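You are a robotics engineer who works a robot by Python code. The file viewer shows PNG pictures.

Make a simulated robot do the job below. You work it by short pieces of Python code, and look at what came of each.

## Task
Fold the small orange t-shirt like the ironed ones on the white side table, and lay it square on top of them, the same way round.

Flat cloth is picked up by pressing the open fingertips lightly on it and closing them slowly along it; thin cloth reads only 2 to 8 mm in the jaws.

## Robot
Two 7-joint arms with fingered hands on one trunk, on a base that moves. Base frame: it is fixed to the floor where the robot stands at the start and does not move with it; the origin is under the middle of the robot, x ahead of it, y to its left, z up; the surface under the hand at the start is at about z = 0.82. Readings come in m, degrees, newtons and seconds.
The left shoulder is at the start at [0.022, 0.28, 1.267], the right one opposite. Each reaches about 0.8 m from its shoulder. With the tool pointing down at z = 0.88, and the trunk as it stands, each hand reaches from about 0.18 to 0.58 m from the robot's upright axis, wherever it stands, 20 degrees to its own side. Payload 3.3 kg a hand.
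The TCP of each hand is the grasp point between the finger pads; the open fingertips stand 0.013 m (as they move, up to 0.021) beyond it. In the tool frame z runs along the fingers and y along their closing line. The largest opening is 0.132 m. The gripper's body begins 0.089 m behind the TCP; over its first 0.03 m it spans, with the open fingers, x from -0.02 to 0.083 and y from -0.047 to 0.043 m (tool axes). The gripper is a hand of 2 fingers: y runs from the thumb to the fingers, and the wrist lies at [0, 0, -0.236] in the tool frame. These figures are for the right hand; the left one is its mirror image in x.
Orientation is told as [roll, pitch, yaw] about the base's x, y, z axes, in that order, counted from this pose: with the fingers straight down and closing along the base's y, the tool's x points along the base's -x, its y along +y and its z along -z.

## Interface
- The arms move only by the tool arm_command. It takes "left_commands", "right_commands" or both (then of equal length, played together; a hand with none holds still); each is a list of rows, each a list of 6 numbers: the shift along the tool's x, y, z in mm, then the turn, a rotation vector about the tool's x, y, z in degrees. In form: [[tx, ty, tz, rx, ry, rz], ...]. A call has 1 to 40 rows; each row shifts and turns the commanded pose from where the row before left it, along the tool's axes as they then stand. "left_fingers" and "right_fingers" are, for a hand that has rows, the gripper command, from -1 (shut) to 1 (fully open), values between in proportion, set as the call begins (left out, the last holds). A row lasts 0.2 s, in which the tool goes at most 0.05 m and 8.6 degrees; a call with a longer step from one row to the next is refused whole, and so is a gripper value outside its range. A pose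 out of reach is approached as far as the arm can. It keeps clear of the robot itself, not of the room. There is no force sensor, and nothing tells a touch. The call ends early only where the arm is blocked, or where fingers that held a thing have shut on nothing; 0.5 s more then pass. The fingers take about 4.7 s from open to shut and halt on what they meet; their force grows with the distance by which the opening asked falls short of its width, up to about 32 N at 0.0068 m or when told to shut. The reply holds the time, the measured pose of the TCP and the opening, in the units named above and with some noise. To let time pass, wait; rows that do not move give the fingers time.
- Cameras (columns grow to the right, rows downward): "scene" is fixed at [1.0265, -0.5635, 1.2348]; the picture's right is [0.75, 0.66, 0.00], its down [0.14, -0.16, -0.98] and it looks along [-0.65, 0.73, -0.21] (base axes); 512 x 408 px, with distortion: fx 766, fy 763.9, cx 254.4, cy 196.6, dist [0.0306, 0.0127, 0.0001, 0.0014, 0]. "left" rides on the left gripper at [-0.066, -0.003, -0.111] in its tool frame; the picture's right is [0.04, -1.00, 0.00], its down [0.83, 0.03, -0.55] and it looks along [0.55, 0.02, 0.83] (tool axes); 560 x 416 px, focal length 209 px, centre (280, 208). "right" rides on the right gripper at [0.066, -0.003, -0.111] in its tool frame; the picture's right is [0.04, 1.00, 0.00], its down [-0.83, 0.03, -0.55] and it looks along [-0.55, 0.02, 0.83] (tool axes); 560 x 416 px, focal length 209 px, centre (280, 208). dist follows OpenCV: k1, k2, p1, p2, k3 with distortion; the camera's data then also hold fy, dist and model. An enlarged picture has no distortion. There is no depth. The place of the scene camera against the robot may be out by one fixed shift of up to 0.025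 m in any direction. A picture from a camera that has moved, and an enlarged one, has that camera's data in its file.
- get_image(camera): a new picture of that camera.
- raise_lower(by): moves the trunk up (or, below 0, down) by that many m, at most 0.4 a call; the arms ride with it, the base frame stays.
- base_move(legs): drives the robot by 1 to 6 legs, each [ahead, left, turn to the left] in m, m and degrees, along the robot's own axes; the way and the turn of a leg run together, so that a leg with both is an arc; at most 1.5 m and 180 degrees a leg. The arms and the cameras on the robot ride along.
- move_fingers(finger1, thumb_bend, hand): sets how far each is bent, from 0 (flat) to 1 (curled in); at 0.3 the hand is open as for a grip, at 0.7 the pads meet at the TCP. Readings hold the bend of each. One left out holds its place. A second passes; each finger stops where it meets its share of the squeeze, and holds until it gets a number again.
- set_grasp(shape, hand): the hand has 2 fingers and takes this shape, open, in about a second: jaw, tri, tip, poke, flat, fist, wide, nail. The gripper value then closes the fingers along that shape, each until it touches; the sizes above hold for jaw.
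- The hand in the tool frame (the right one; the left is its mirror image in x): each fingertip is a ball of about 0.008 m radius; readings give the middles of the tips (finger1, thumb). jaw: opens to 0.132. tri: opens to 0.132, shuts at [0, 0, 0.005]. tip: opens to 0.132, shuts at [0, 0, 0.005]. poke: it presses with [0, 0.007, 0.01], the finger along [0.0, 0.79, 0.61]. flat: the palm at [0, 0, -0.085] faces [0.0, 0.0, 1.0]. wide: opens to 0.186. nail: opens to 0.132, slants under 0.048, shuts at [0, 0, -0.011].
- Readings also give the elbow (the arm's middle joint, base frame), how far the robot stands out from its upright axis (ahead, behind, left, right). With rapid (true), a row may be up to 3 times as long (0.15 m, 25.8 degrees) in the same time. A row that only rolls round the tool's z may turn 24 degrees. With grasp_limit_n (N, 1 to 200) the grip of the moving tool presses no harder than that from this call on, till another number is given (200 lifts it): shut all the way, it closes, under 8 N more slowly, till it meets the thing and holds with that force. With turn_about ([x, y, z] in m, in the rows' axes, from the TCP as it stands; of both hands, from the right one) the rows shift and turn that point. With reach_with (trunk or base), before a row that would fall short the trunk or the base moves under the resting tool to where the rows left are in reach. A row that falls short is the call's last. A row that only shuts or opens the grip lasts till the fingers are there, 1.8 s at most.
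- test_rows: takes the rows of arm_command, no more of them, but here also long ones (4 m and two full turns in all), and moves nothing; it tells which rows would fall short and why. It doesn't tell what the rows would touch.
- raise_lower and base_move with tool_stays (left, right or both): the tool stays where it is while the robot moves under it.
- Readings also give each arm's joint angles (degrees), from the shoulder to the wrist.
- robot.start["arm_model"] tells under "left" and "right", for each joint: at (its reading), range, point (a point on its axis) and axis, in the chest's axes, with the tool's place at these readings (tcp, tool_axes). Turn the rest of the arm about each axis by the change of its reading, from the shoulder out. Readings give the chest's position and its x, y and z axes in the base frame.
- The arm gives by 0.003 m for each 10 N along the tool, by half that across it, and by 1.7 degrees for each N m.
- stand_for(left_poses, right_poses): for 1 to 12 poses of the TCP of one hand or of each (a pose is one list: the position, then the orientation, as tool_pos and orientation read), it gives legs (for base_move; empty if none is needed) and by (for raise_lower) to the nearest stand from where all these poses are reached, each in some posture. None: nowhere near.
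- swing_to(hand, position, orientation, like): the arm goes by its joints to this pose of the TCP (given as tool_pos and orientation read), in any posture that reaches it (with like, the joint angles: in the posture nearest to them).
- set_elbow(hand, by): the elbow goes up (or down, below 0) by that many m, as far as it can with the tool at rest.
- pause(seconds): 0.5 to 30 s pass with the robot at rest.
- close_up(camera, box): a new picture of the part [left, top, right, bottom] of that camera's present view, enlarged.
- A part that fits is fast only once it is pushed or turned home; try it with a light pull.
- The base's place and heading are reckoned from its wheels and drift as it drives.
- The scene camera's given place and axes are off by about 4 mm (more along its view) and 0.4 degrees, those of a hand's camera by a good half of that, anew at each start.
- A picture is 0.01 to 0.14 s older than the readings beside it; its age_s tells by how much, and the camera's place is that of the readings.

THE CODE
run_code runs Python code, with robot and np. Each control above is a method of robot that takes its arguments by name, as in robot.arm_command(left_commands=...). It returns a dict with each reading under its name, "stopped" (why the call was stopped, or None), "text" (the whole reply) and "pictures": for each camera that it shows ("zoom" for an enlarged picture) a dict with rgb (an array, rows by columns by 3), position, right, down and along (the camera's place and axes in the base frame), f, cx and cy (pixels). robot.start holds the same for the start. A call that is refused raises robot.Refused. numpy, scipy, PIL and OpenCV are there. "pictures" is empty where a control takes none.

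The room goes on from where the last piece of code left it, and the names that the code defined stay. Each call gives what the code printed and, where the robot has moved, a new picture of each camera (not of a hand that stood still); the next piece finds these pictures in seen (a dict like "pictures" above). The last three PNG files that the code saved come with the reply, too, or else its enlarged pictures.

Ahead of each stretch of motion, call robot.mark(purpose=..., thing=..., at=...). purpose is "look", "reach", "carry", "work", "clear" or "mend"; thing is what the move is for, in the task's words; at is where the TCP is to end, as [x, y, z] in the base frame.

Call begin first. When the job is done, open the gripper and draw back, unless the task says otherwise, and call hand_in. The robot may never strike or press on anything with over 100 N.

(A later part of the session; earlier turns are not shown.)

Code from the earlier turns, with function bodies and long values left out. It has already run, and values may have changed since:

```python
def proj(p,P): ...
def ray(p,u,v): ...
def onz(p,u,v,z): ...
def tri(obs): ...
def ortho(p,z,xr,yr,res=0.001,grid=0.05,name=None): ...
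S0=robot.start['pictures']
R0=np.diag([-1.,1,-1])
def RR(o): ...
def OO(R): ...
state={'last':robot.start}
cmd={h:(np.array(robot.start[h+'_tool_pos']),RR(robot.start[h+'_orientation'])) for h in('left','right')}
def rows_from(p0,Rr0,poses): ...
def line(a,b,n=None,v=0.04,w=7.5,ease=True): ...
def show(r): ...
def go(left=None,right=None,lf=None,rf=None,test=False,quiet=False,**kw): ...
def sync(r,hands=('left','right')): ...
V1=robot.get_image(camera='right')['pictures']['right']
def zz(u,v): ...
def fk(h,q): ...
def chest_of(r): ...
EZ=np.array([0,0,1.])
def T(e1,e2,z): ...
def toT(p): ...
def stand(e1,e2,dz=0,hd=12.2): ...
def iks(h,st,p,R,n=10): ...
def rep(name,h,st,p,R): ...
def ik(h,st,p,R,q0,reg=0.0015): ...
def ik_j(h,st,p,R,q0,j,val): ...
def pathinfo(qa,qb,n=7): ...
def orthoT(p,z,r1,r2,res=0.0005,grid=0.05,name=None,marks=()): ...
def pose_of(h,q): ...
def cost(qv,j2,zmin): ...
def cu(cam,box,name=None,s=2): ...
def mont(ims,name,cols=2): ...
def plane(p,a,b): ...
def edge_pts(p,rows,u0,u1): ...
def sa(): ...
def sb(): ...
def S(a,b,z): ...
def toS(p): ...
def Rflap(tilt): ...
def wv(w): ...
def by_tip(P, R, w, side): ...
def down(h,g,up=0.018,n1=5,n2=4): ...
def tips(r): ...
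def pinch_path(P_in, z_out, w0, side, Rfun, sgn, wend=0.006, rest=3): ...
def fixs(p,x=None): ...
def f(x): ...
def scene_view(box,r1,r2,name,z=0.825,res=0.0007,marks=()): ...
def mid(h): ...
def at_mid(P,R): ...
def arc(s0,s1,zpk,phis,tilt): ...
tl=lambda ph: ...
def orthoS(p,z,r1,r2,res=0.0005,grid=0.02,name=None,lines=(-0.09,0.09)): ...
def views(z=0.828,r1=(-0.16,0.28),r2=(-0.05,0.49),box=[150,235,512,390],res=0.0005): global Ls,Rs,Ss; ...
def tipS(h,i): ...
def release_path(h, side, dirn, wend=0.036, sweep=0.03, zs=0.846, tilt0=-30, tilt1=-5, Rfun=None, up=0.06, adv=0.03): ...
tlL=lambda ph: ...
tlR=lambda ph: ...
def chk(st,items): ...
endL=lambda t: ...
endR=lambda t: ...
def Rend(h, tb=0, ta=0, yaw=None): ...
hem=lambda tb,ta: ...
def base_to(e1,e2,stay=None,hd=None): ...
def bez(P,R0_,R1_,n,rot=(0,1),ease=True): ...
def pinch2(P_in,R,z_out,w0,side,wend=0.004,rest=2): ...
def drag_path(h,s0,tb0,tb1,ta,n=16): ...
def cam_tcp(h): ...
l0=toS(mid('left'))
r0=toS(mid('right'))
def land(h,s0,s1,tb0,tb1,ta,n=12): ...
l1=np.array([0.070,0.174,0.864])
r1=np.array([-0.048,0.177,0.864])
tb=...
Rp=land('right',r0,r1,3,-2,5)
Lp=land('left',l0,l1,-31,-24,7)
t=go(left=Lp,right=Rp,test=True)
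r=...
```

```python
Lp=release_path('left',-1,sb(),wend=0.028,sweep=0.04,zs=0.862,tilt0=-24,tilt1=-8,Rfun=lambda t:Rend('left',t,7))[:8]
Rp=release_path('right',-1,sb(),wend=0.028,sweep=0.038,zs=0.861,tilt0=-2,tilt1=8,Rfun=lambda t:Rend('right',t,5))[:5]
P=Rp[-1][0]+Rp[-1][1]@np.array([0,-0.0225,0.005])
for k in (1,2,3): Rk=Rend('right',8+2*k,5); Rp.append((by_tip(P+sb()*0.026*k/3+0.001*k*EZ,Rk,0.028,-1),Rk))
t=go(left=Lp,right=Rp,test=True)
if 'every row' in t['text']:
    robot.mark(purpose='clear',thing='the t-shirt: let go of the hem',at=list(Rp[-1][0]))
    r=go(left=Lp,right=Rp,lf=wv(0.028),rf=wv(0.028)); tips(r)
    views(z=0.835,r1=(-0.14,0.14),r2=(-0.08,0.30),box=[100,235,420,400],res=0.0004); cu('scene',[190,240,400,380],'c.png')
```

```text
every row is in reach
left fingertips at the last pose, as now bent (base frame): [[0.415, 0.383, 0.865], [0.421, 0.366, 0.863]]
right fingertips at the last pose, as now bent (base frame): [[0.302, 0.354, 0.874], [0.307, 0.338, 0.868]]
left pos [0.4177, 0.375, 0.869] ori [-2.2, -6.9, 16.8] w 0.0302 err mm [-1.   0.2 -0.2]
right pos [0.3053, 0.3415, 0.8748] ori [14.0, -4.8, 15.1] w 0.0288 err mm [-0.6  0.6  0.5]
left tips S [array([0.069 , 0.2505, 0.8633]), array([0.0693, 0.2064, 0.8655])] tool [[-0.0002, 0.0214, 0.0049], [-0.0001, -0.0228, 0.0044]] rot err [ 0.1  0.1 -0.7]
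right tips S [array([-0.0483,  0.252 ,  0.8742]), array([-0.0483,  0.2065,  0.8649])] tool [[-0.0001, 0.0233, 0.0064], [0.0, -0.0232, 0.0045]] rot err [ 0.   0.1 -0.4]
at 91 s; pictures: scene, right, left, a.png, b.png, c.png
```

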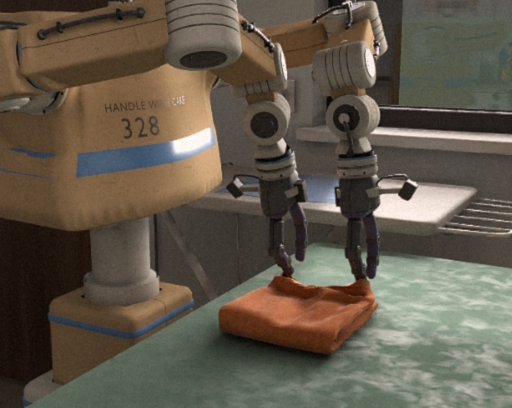

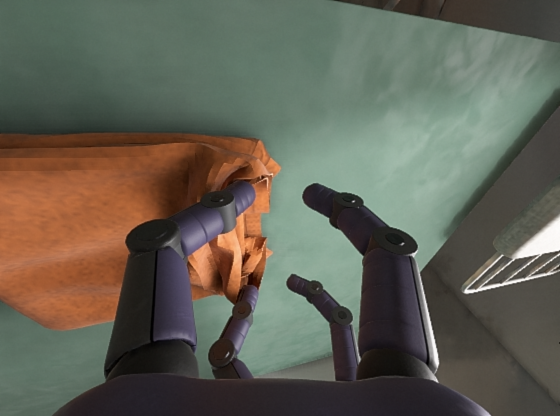

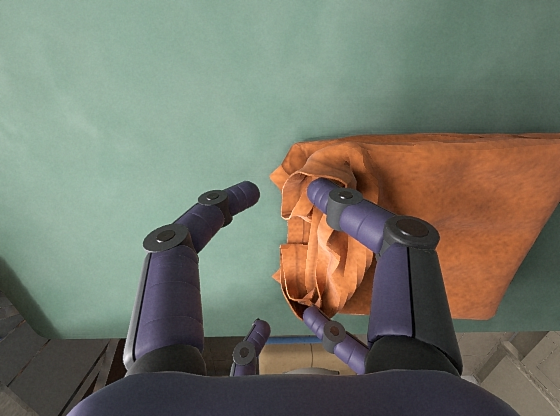

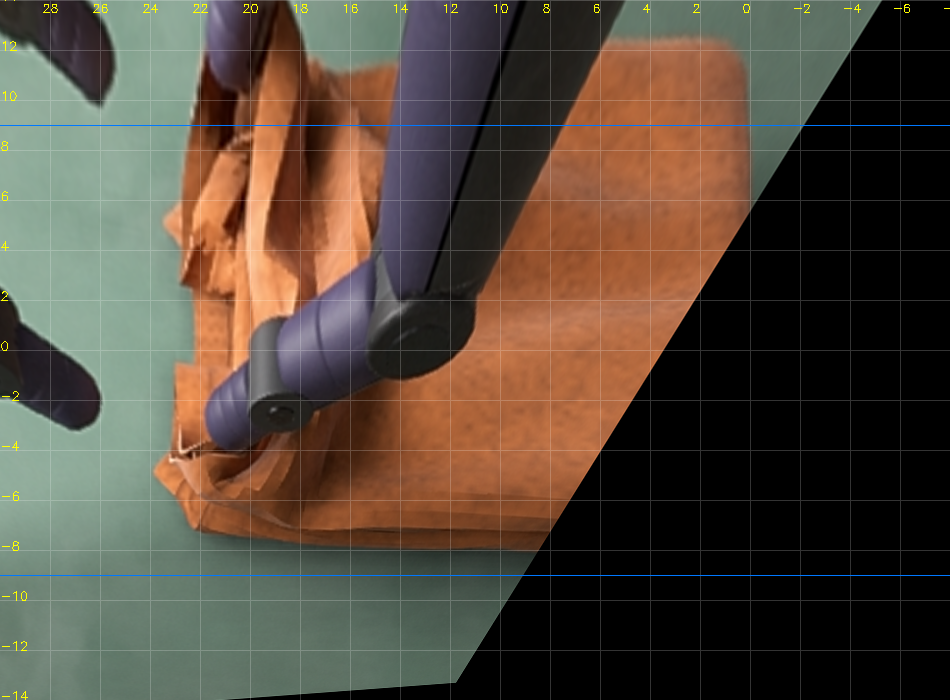

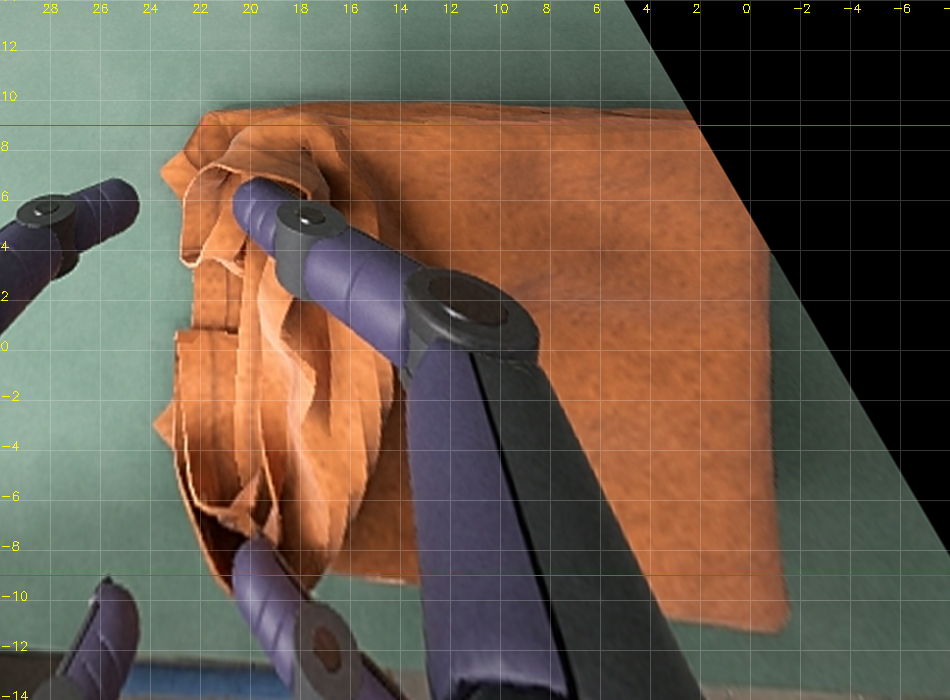

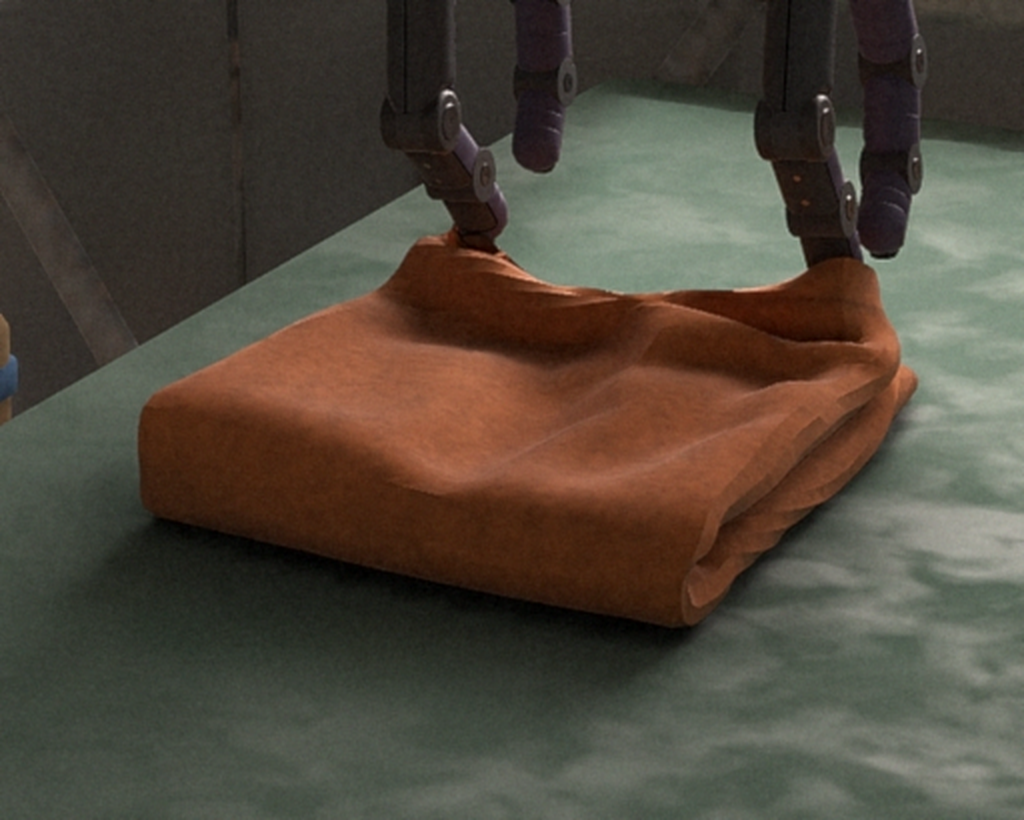

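```python
cu('right',[150,120,320,310],'a.png'); cu('left',[250,120,420,330],'b.png'); cu('scene',[255,255,390,340],'c.png')
```

```text
at 91 s; pictures: a.png, b.png, c.png
```

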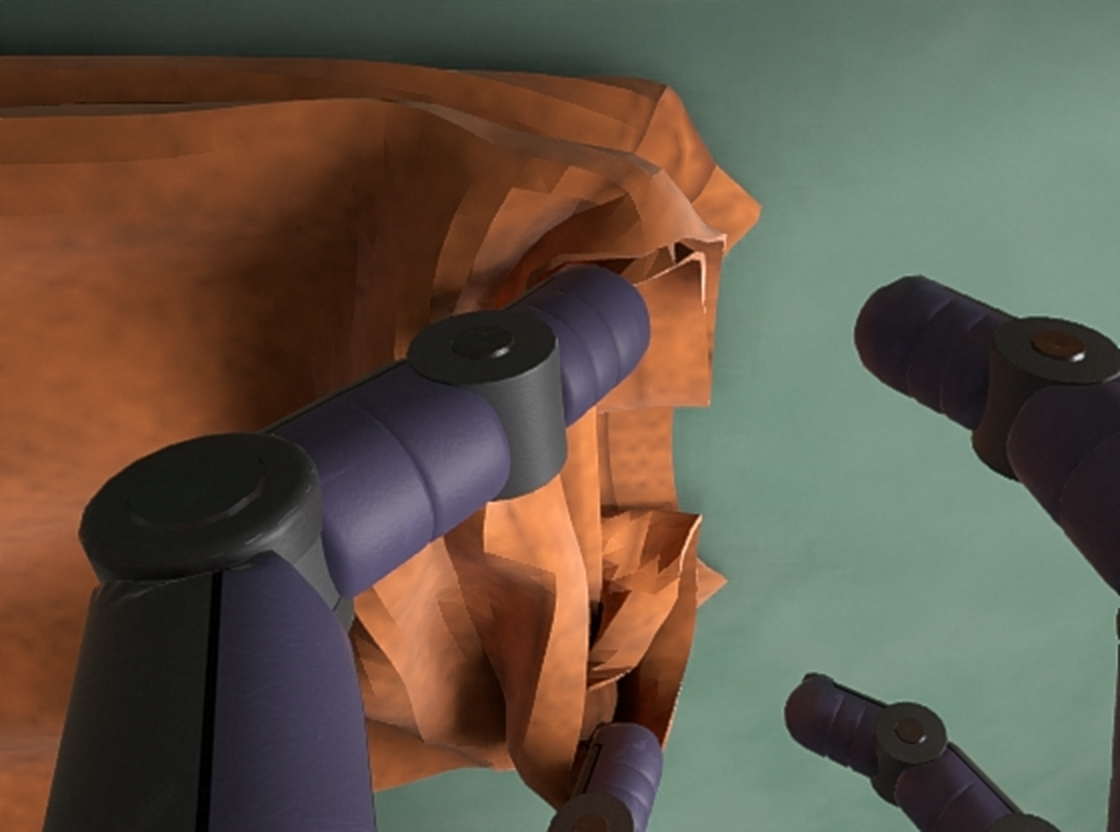

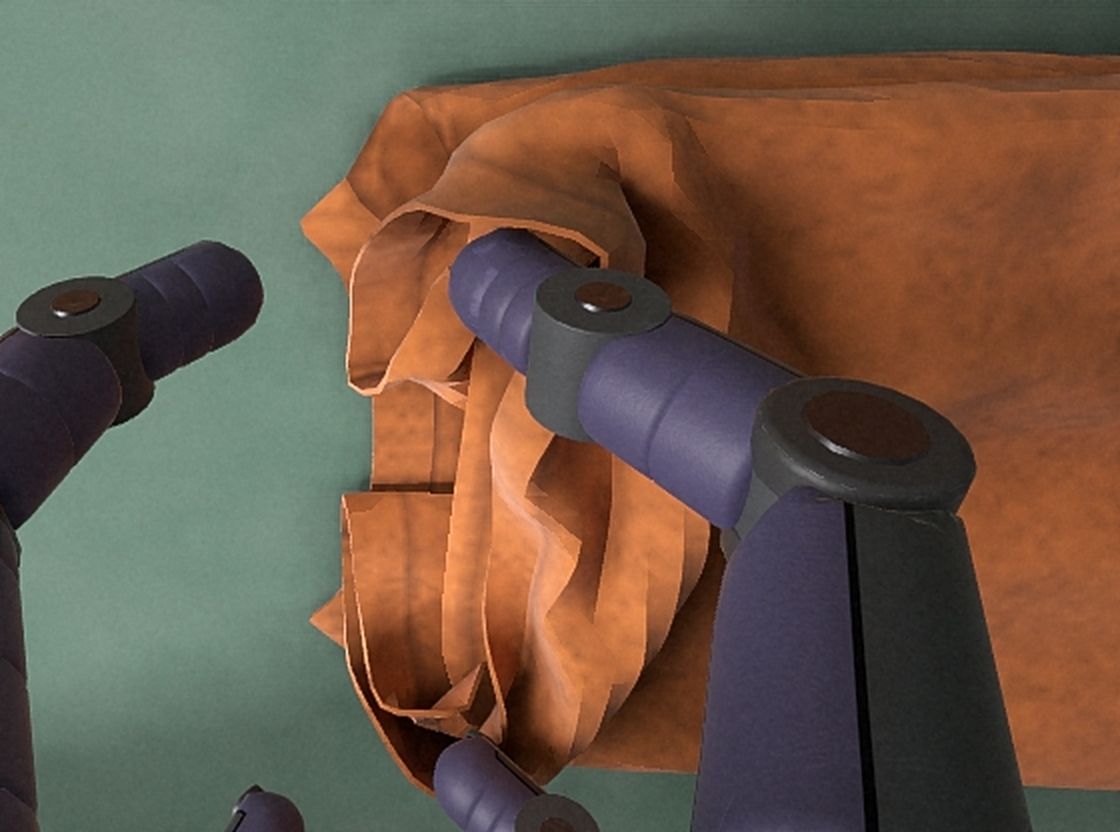

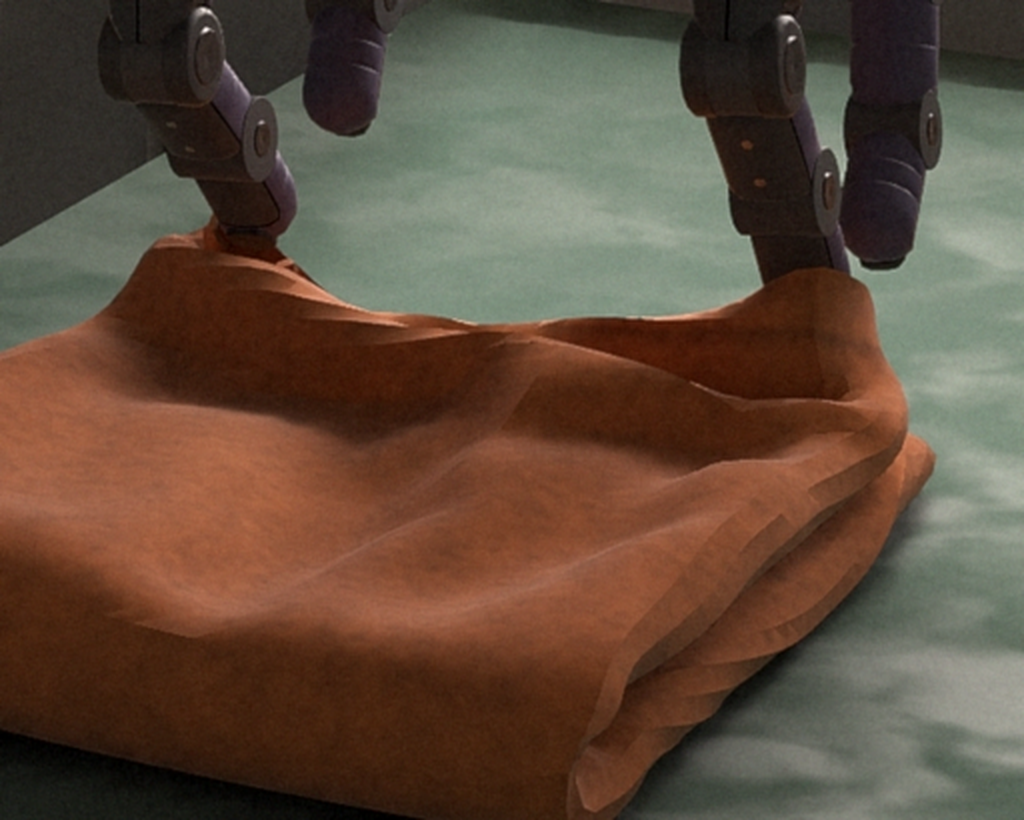

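```python
def thumb_at(P,R,w=0.028): return (by_tip(P,R,w,-1),R)
Lp=[thumb_at(S(0.070,b,z),Rend('left',tb,7)) for b,z,tb in[(0.215,0.866,0),(0.226,0.868,3),(0.236,0.875,6),(0.240,0.890,9),(0.232,0.908,12),(0.215,0.92,14)]]
Rp=[thumb_at(S(-0.048,b,z),Rend('right',tb,5)) for b,z,tb in[(0.214,0.866,16),(0.223,0.868,18),(0.231,0.875,20),(0.234,0.890,21),(0.228,0.908,21),(0.212,0.92,20)]]
t=go(left=Lp,right=Rp,test=True)
if 'every row' in t['text']:
    r=go(left=Lp,right=Rp); tips(r)
    cu('right',[90,90,320,310],'a.png'); cu('left',[250,100,480,330],'b.png'); cu('scene',[210,250,390,360],'c.png')
```

```text
left hand would fall short: row 6 (row 6: the arm would meet the robot's body; short by 0.008 m and 1.0 degrees; no clear posture reaches the last pose from here; it does with the base -0.071 m ahead and -0.071 to the left; it does with the tool turned by [-14.0, -4.0, -2.0] degrees about the base axes; with reach_with the robot looks for a place from which the rows are in reach)
left fingertips at the last pose, as now bent (base frame): [[0.41, 0.403, 0.931], [0.422, 0.361, 0.921]]
right fingertips at the last pose, as now bent (base frame): [[0.298, 0.368, 0.935], [0.31, 0.326, 0.921]]
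at 91 s; pictures: scene
```

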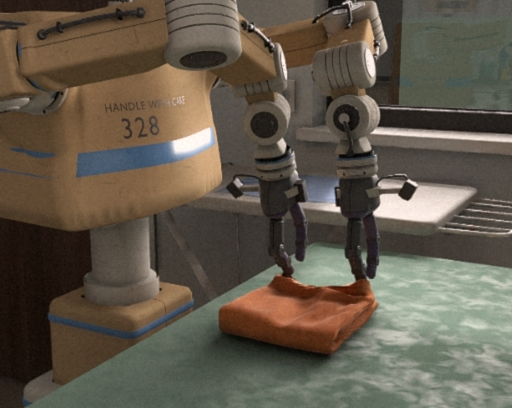

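```python
Lp=[thumb_at(S(0.070,b,z),Rend('left',tb,7)) for b,z,tb in[(0.215,0.866,0),(0.226,0.868,2),(0.236,0.875,4),(0.240,0.890,5),(0.234,0.908,6),(0.222,0.92,6)]]
t=go(left=Lp,right=Rp,test=True)
if 'every row' in t['text']:
    r=go(left=Lp,right=Rp); tips(r)
    cu('right',[90,90,320,310],'a.png'); cu('left',[250,100,480,330],'b.png'); cu('scene',[210,250,390,360],'c.png')
```

```text
every row is in reach
left fingertips at the last pose, as now bent (base frame): [[0.407, 0.41, 0.925], [0.42, 0.367, 0.921]]
right fingertips at the last pose, as now bent (base frame): [[0.298, 0.368, 0.935], [0.31, 0.326, 0.921]]
left pos [0.4133, 0.3882, 0.9273] ori [6.1, -6.9, 15.7] w 0.0302 err mm [-1.3 -1.   0. ]
right pos [0.3042, 0.3441, 0.9327] ori [20.4, -4.7, 14.4] w 0.0288 err mm [-0.5 -0.9  0.3]
left tips S [array([0.0684, 0.265 , 0.9247]), array([0.0687, 0.221 , 0.9206])] tool [[-0.0002, 0.0214, 0.0049], [-0.0001, -0.0228, 0.0044]] rot err [-0.1  0.1 -0.5]
right tips S [array([-0.0486,  0.2548,  0.9348]), array([-0.0487,  0.2105,  0.9204])] tool [[-0.0001, 0.0233, 0.0064], [0.0, -0.0232, 0.0045]] rot err [-0.3  0.1 -0.2]
at 93 s; pictures: scene, right, left, a.png, b.png, c.png
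```

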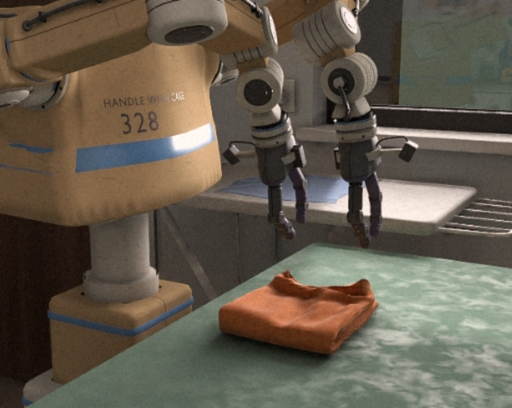

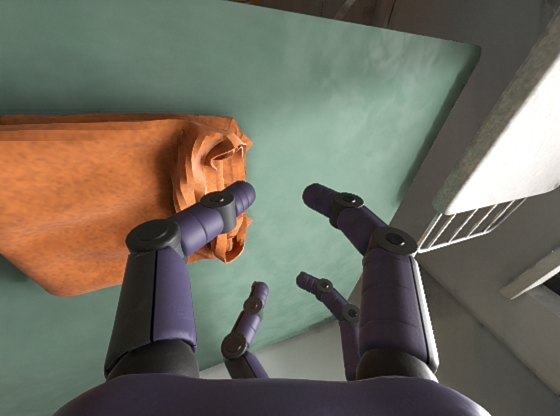

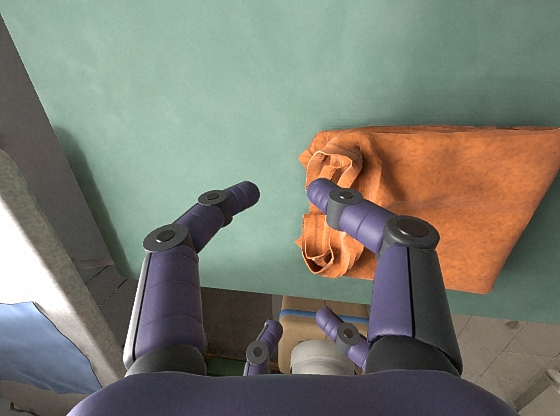

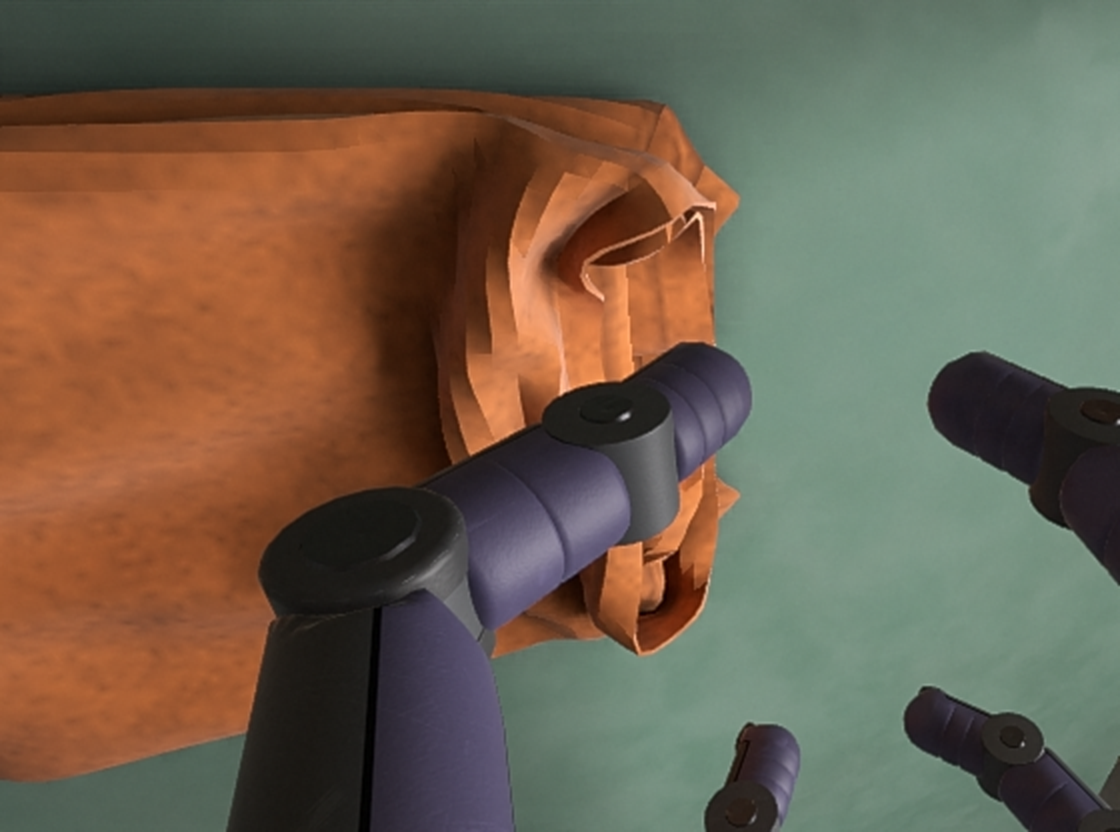

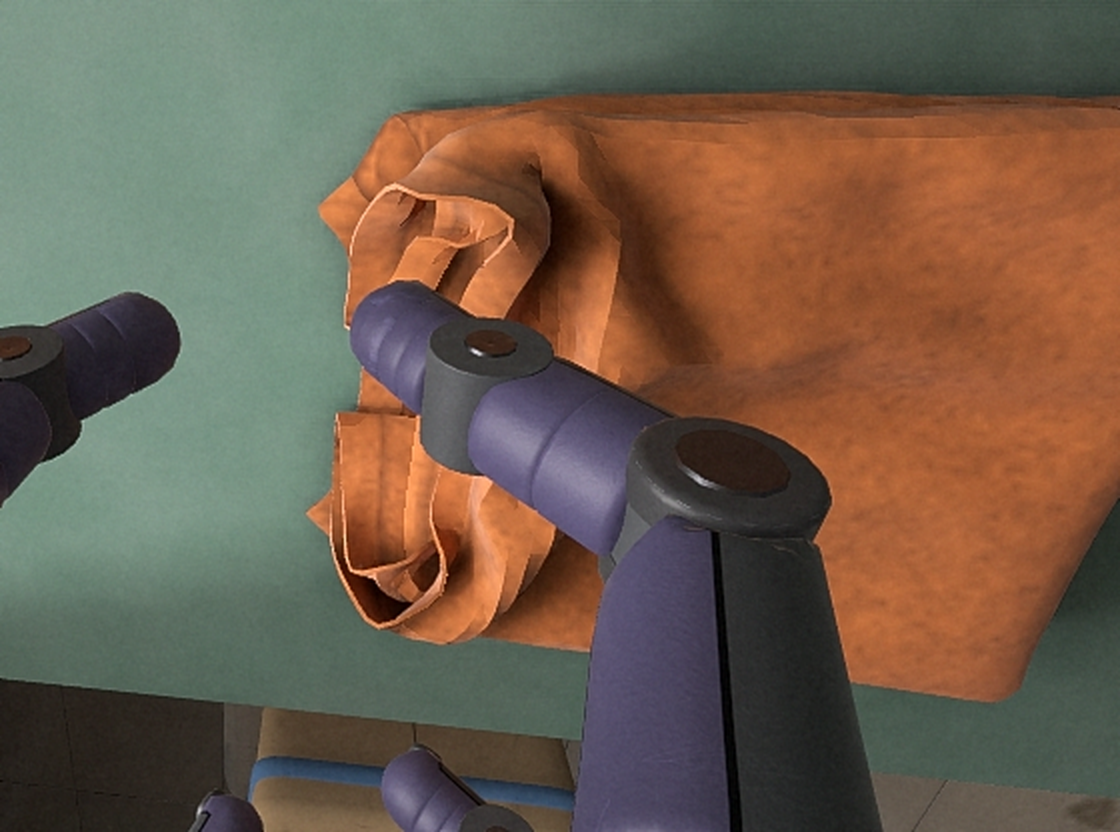

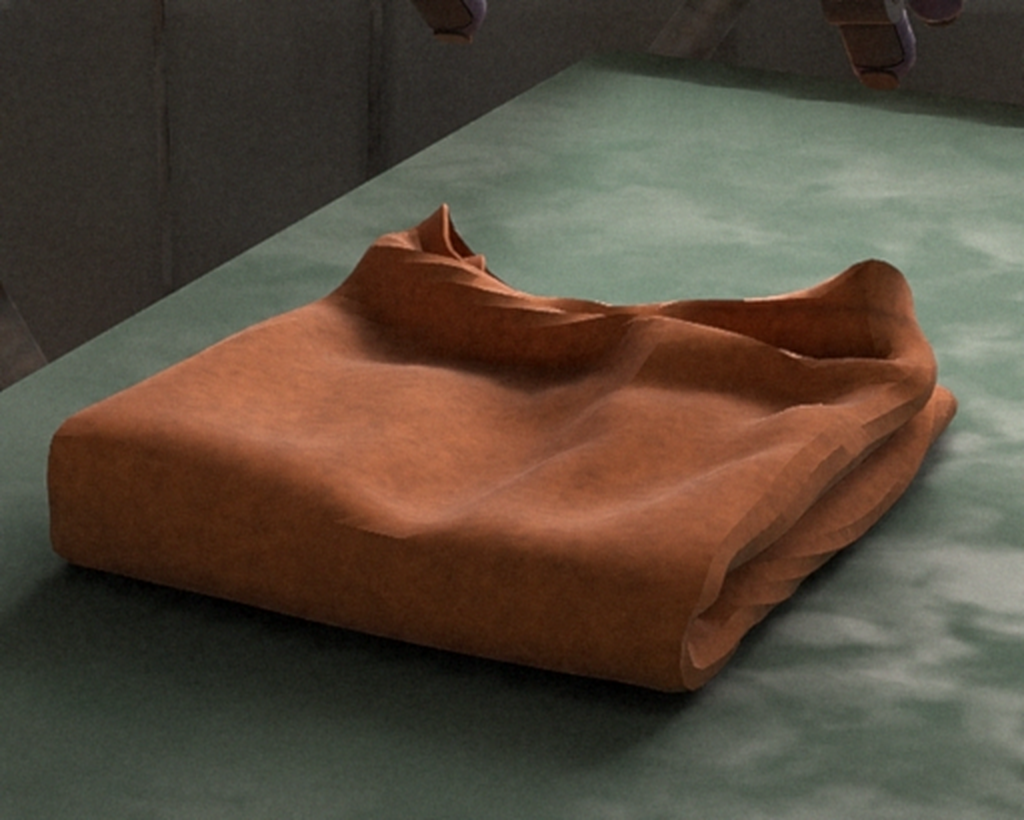

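```python
pts=[(0.205,0.920),(0.175,0.912),(0.150,0.897),(0.136,0.880),(0.135,0.867),(0.143,0.860),(0.155,0.8575),(0.168,0.8565),(0.181,0.856),(0.194,0.856),(0.206,0.856),(0.217,0.8565),(0.226,0.860),(0.232,0.872),(0.232,0.892),(0.222,0.912)]
tbR=np.interp(range(len(pts)),[0,4,8,12,15],[17,8,10,16,16]); tbL=np.interp(range(len(pts)),[0,4,8,15],[3,-2,0,2])
Lp=[at_mid(S(0.064,b,z),Rend('left',t,6)) for (b,z),t in zip(pts,tbL)]
Rp=[at_mid(S(-0.046,b,z+0.001),Rend('right',t,7)) for (b,z),t in zip(pts,tbR)]
t=go(left=Lp,right=Rp,test=True)
if 'every row' in t['text']:
    robot.mark(purpose='work',thing='the t-shirt: smooth the hem flat',at=list(Rp[11][0]))
    r=go(left=Lp,right=Rp,lf=-1,rf=-1); tips(r)
    cu('right',[90,90,320,310],'a.png'); cu('left',[250,100,480,330],'b.png'); cu('scene',[210,250,390,360],'c.png')
```

```text
left hand would fall short: row 2, 3, 4 (row 2: the arm would meet the robot's body; short by 0.009 m and 0.0 degrees; another posture of the arm reaches the last pose; with reach_with the robot looks for a place from which the rows are in reach)
left fingertips at the last pose, as now bent (base frame): [[0.408, 0.388, 0.913], [0.42, 0.344, 0.912]]
right fingertips at the last pose, as now bent (base frame): [[0.303, 0.358, 0.919], [0.315, 0.315, 0.908]]
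at 93 s; pictures: scene
```

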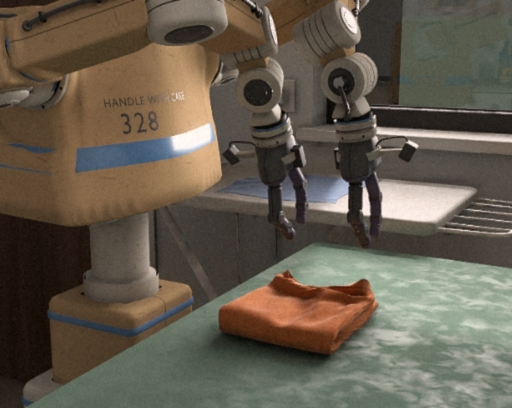

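```python
tbL=[-1,-8,-14,-18,-19,-18,-16,-14,-12,-10,-8,-6,-5,-4,-4,-4]
Lp=[at_mid(S(0.064,b,z+0.001),Rend('left',t,6)) for (b,z),t in zip(pts,tbL)]
t=go(left=Lp,right=Rp,test=True)
if 'every row' in t['text']:
    robot.mark(purpose='work',thing='the t-shirt: smooth the hem flat',at=list(Rp[11][0]))
    r=go(left=Lp,right=Rp,lf=-1,rf=-1); tips(r)
    cu('right',[90,90,320,310],'a.png'); cu('left',[250,100,480,330],'b.png'); cu('scene',[210,250,390,360],'c.png')
```

```text
every row is in reach
left fingertips at the last pose, as now bent (base frame): [[0.408, 0.387, 0.911], [0.421, 0.344, 0.915]]
right fingertips at the last pose, as now bent (base frame): [[0.303, 0.358, 0.919], [0.315, 0.315, 0.908]]
left pos [0.413, 0.3663, 0.9176] ori [-3.9, -5.9, 16.8] w 0.0 err mm [-1.8 -0.6 -0.4]
right pos [0.3088, 0.3349, 0.9178] ori [16.2, -6.9, 14.2] w 0.0 err mm [-0.6 -0.2  0. ]
left tips S [array([0.0625, 0.2276, 0.912 ]), array([0.0622, 0.2176, 0.9148])] tool [[-0.0005, 0.0057, 0.0053], [-0.0003, -0.0044, 0.0032]] rot err [-0.2  0.1 -0.5]
right tips S [array([-0.0472,  0.2263,  0.9153]), array([-0.0478,  0.2174,  0.9128])] tool [[0.0004, 0.0048, 0.004], [0.001, -0.0044, 0.0038]] rot err [-0.1 -0.1 -0.3]
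at 96 s; pictures: scene, right, left, a.png, b.png, c.png
```

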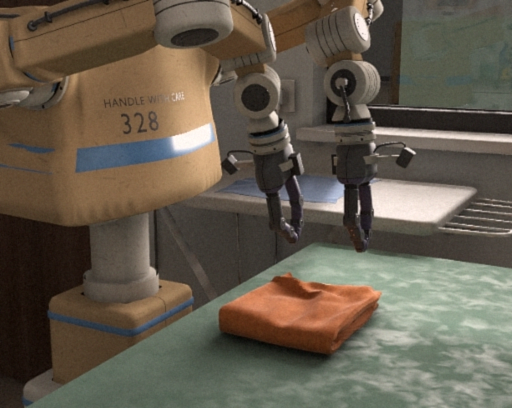

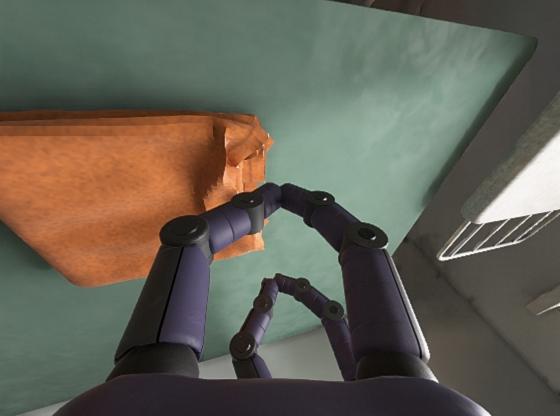

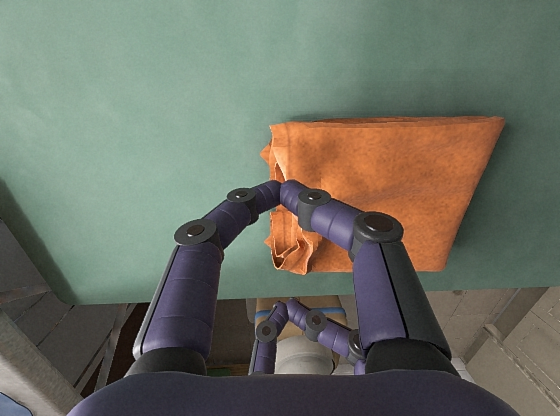

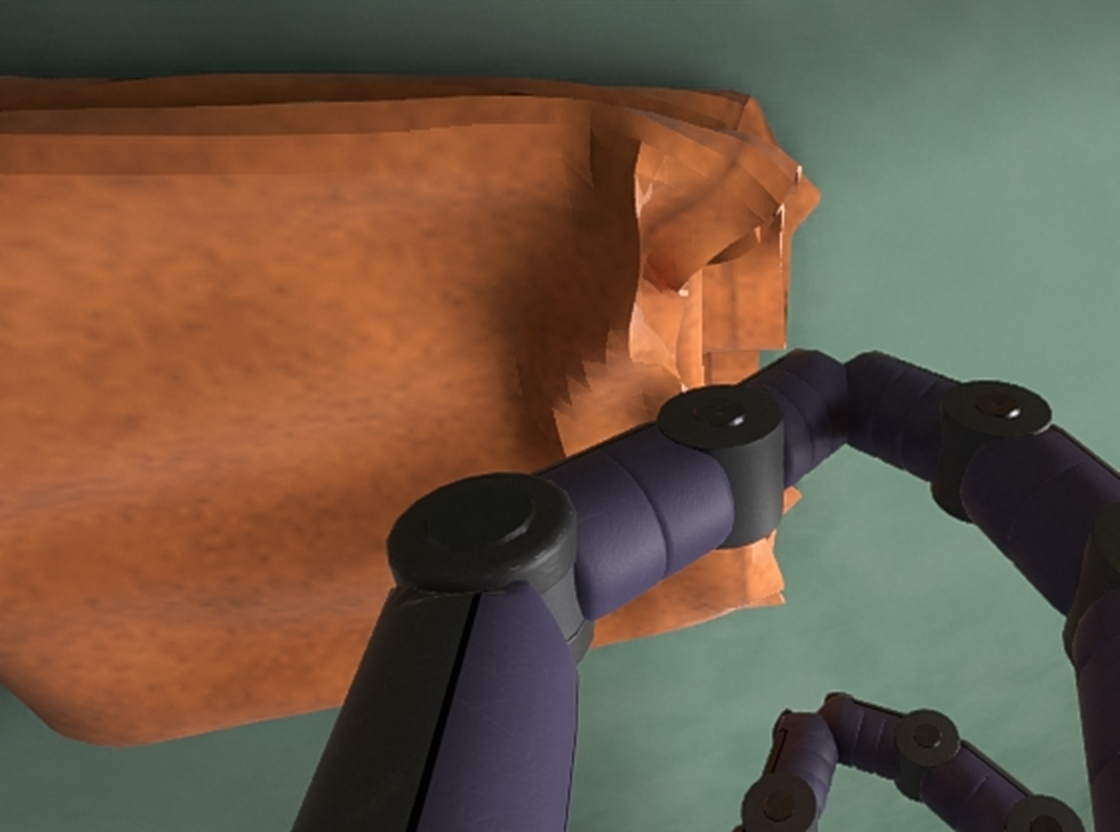

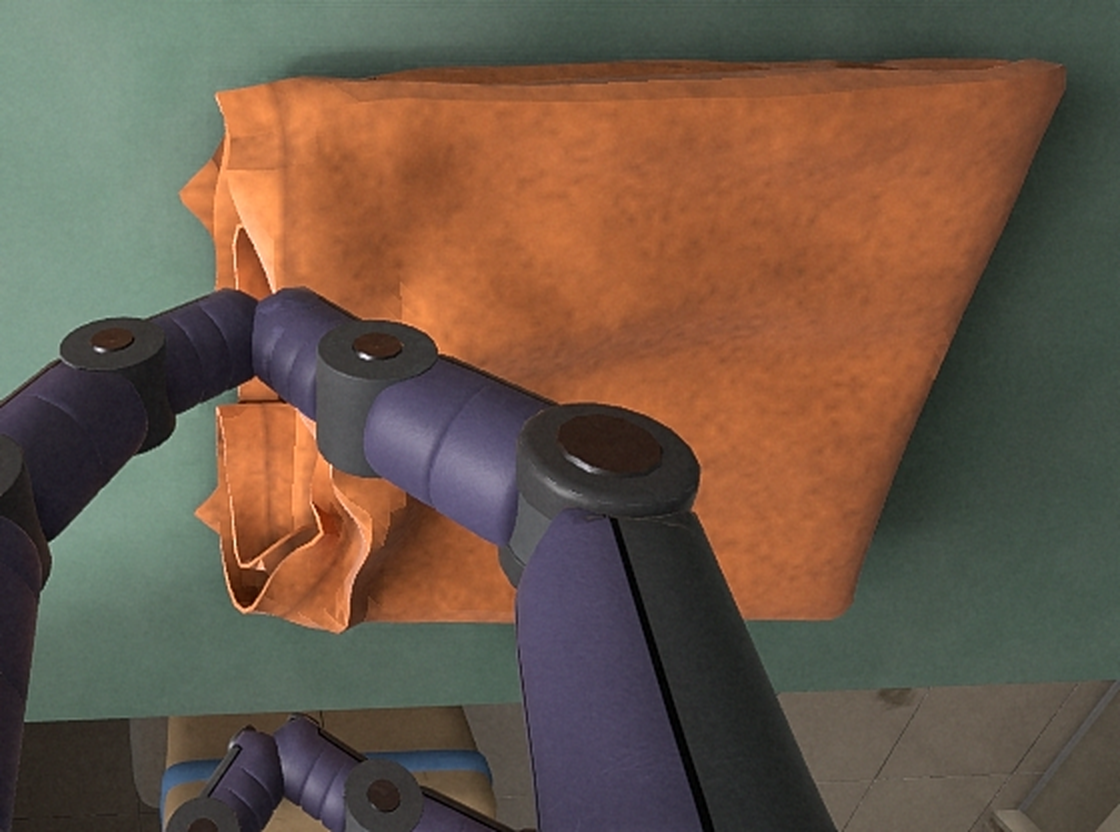

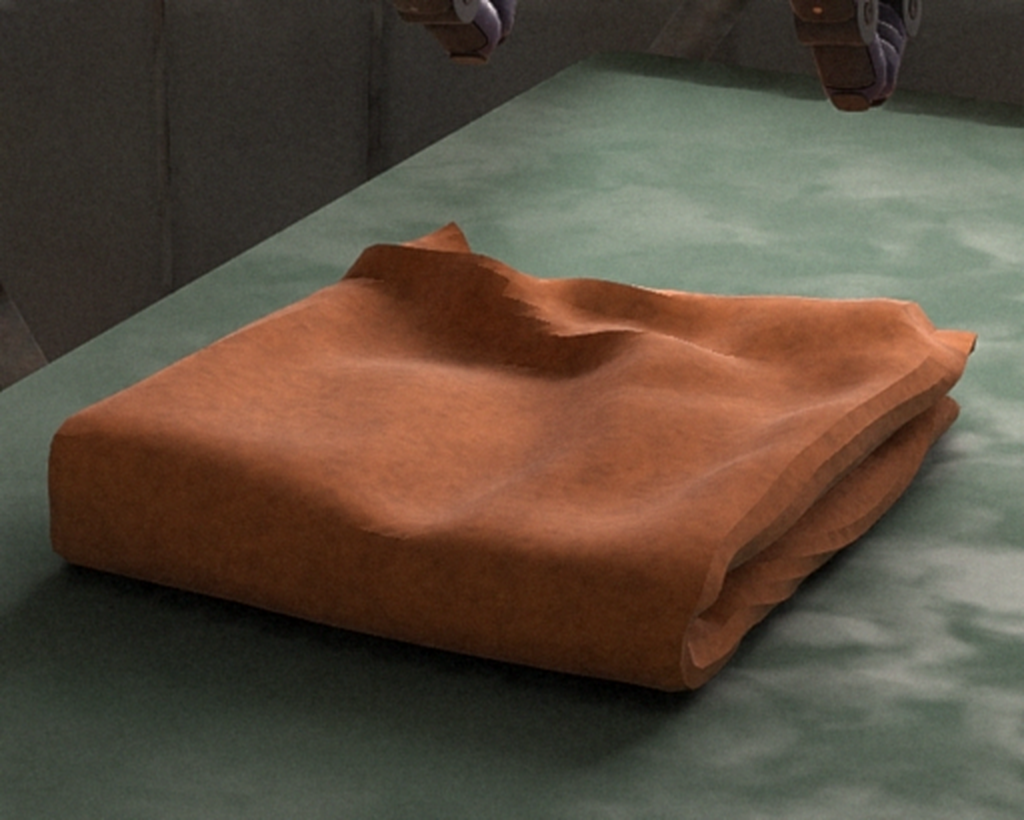

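```python
pts=[(0.200,0.908),(0.172,0.892),(0.155,0.874),(0.152,0.861),(0.159,0.8535),(0.169,0.8505),(0.180,0.8495),(0.191,0.849),(0.202,0.849),(0.212,0.849),(0.221,0.850),(0.229,0.855),(0.233,0.870),(0.231,0.892),(0.222,0.912)]
tbR=np.interp(range(len(pts)),[0,3,7,11,14],[14,6,9,15,16])
Rp=[at_mid(S(-0.043,b,z+0.001),Rend('right',t,7)) for (b,z),t in zip(pts,tbR)]
t=go(right=Rp,test=True)
if 'every row' in t['text']:
    robot.mark(purpose='work',thing='the t-shirt: smooth the hem flat',at=list(Rp[10][0]))
    r=go(right=Rp); tips(r)
    cu('right',[90,90,320,310],'a.png'); cu('left',[250,100,480,330],'b.png'); cu('scene',[210,250,390,360],'c.png')
```

```text
every row is in reach
right fingertips at the last pose, as now bent (base frame): [[0.31, 0.342, 0.916], [0.313, 0.332, 0.914]]
right pos [0.3118, 0.3355, 0.9181] ori [16.1, -6.8, 14.3] w 0.0025 err mm [-0.5 -0.4  0.3]
left tips S [array([0.0616, 0.2224, 0.9177]), array([0.0625, 0.2126, 0.9187])] tool [[0.0004, 0.0004, 0.0004], [-0.0004, -0.0094, 0.0002]] rot err [-0.2  0.1 -0.5]
right tips S [array([-0.0431,  0.2255,  0.915 ]), array([-0.0434,  0.2136,  0.9145])] tool [[-0.0006, 0.0041, 0.0045], [-0.0006, -0.0075, 0.0017]] rot err [-0.   0.  -0.3]
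at 102 s; pictures: scene, right, left, a.png, b.png, c.png
```

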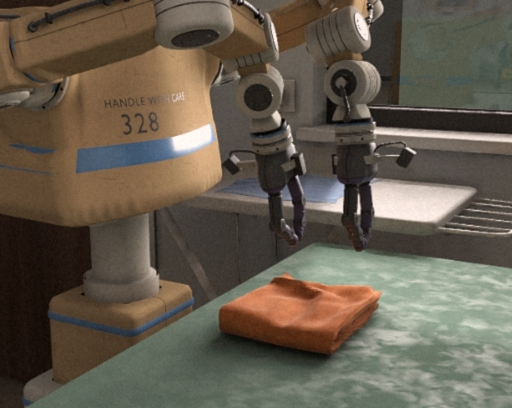

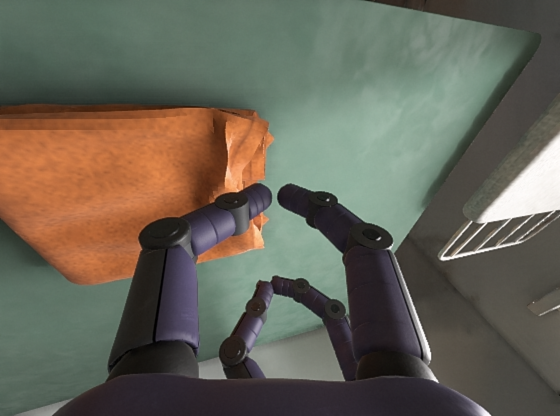

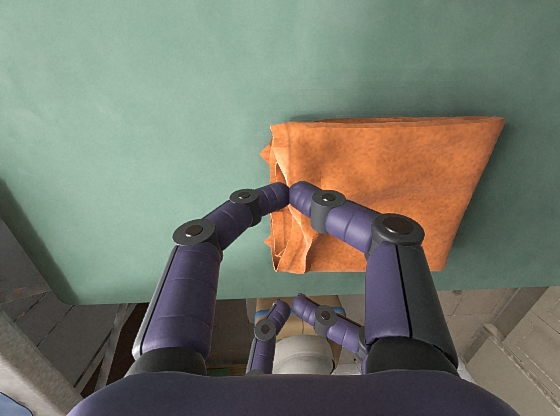

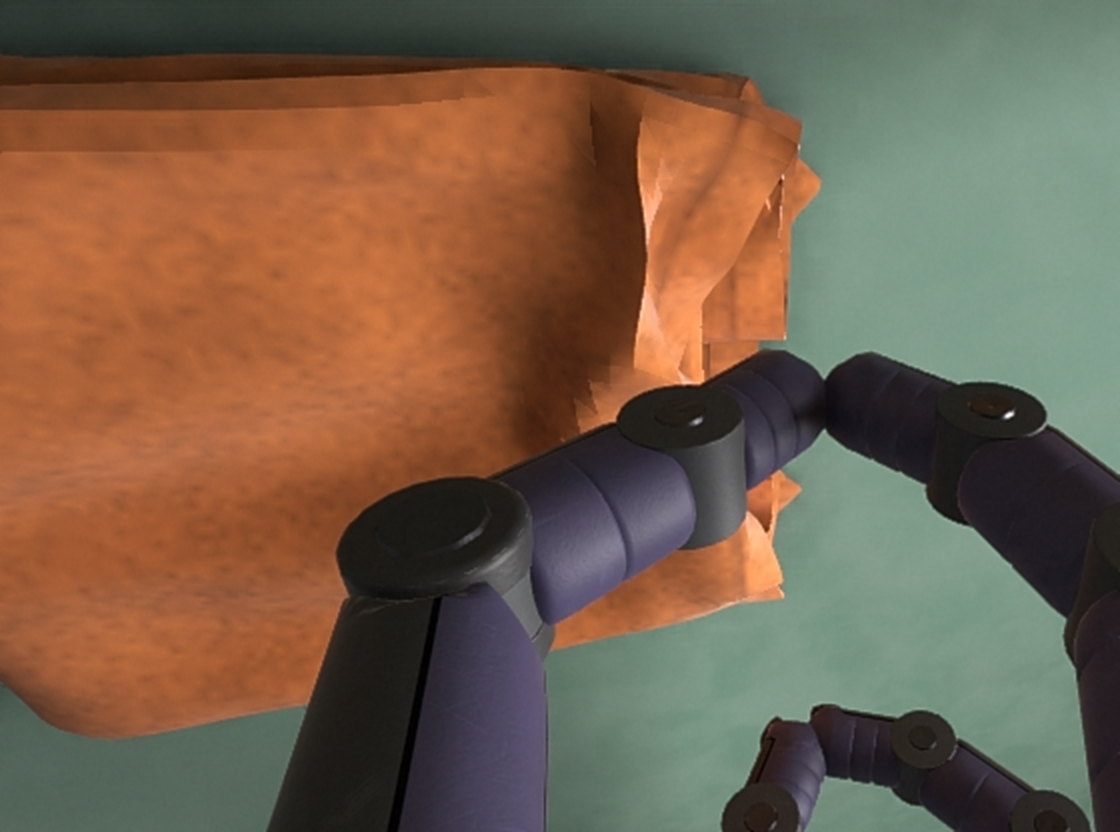

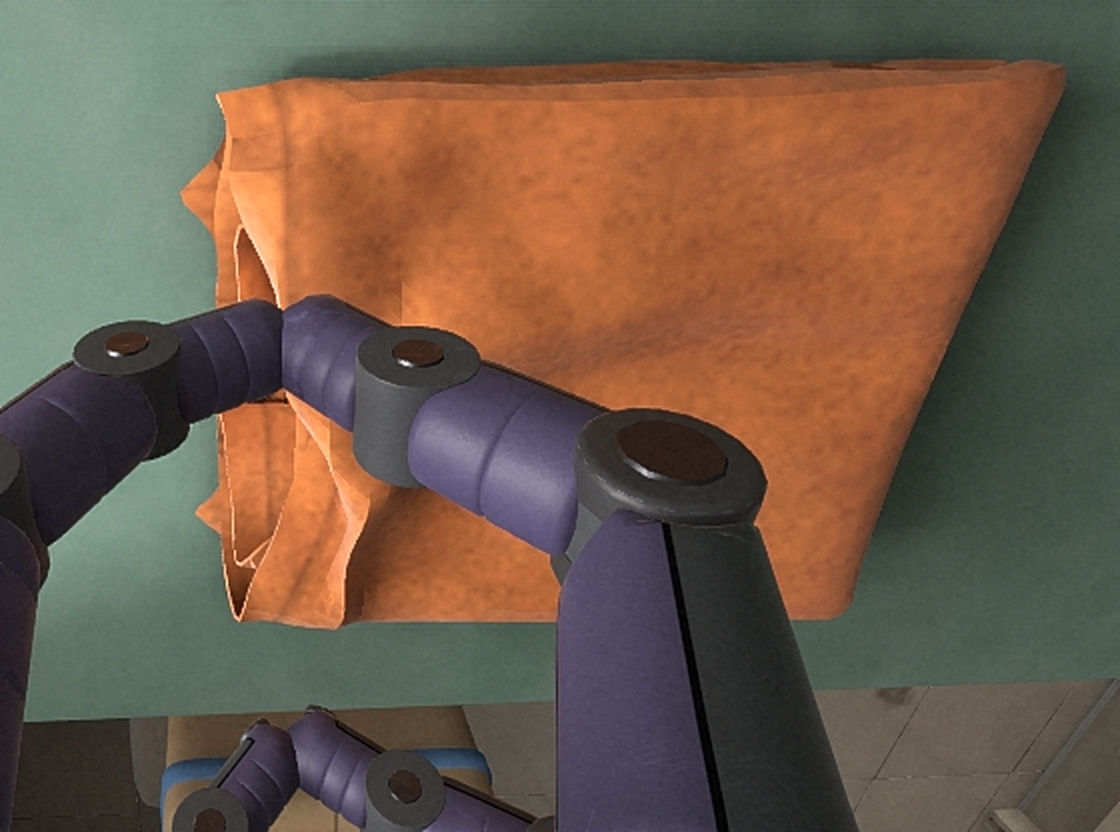

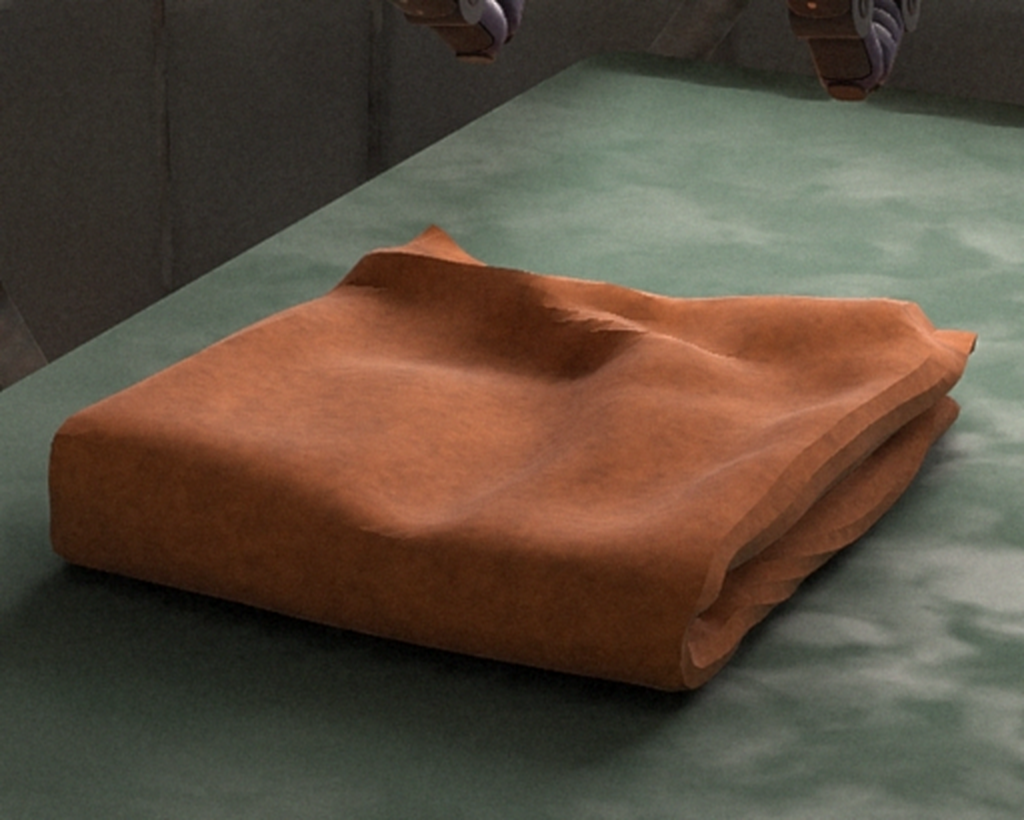

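```python
Lf=cu('left',[420,270,560,400],'a.png')
def cam_from(h,p,R):
    p0_=S0[h]; R00=RR(robot.start[h+'_orientation']); q={k:p0_[k] for k in('f','cx','cy')}
    q['position']=np.array(p)+R@R00.T@(p0_['position']-np.array(robot.start[h+'_tool_pos']))
    for k in('right','down','along'): q[k]=R@R00.T@p0_[k]
    return q
c29=cam_from('left',[0.0976,0.3983,0.8514],RR([0,-0.3,105.8]))
zq=lambda u,v:(350+(u-560)/5.547,305+(v-416)/5.547)
for nm,uv in [('grey foot',(377,279)),('wood leg (cut)',(480,190)),('grey2',(465,197))]: print(nm,[np.round(toT(onz(c29,*zq(*uv),z)),3) for z in(0,0.05,0.1)])
orthoT(V1,0.0,(-0.1,0.8),(-1.0,0.1),0.0012,grid=0.1,name='b.png')
orthoT(S0['right'],0.0,(-0.1,1.0),(-1.2,0.1),0.0014,grid=0.1,name='c.png')
```

```text
grey foot [array([ 0.472, -0.811,  0.   ]), array([ 0.457, -0.746,  0.05 ]), array([ 0.442, -0.681,  0.1  ])]
wood leg (cut) [array([ 0.577, -0.641, -0.   ]), array([ 0.556, -0.585,  0.05 ]), array([ 0.535, -0.529,  0.1  ])]
grey2 [array([ 0.561, -0.654,  0.   ]), array([ 0.541, -0.597,  0.05 ]), array([ 0.521, -0.541,  0.1  ])]
at 104 s; pictures: a.png, b.png, c.png
```

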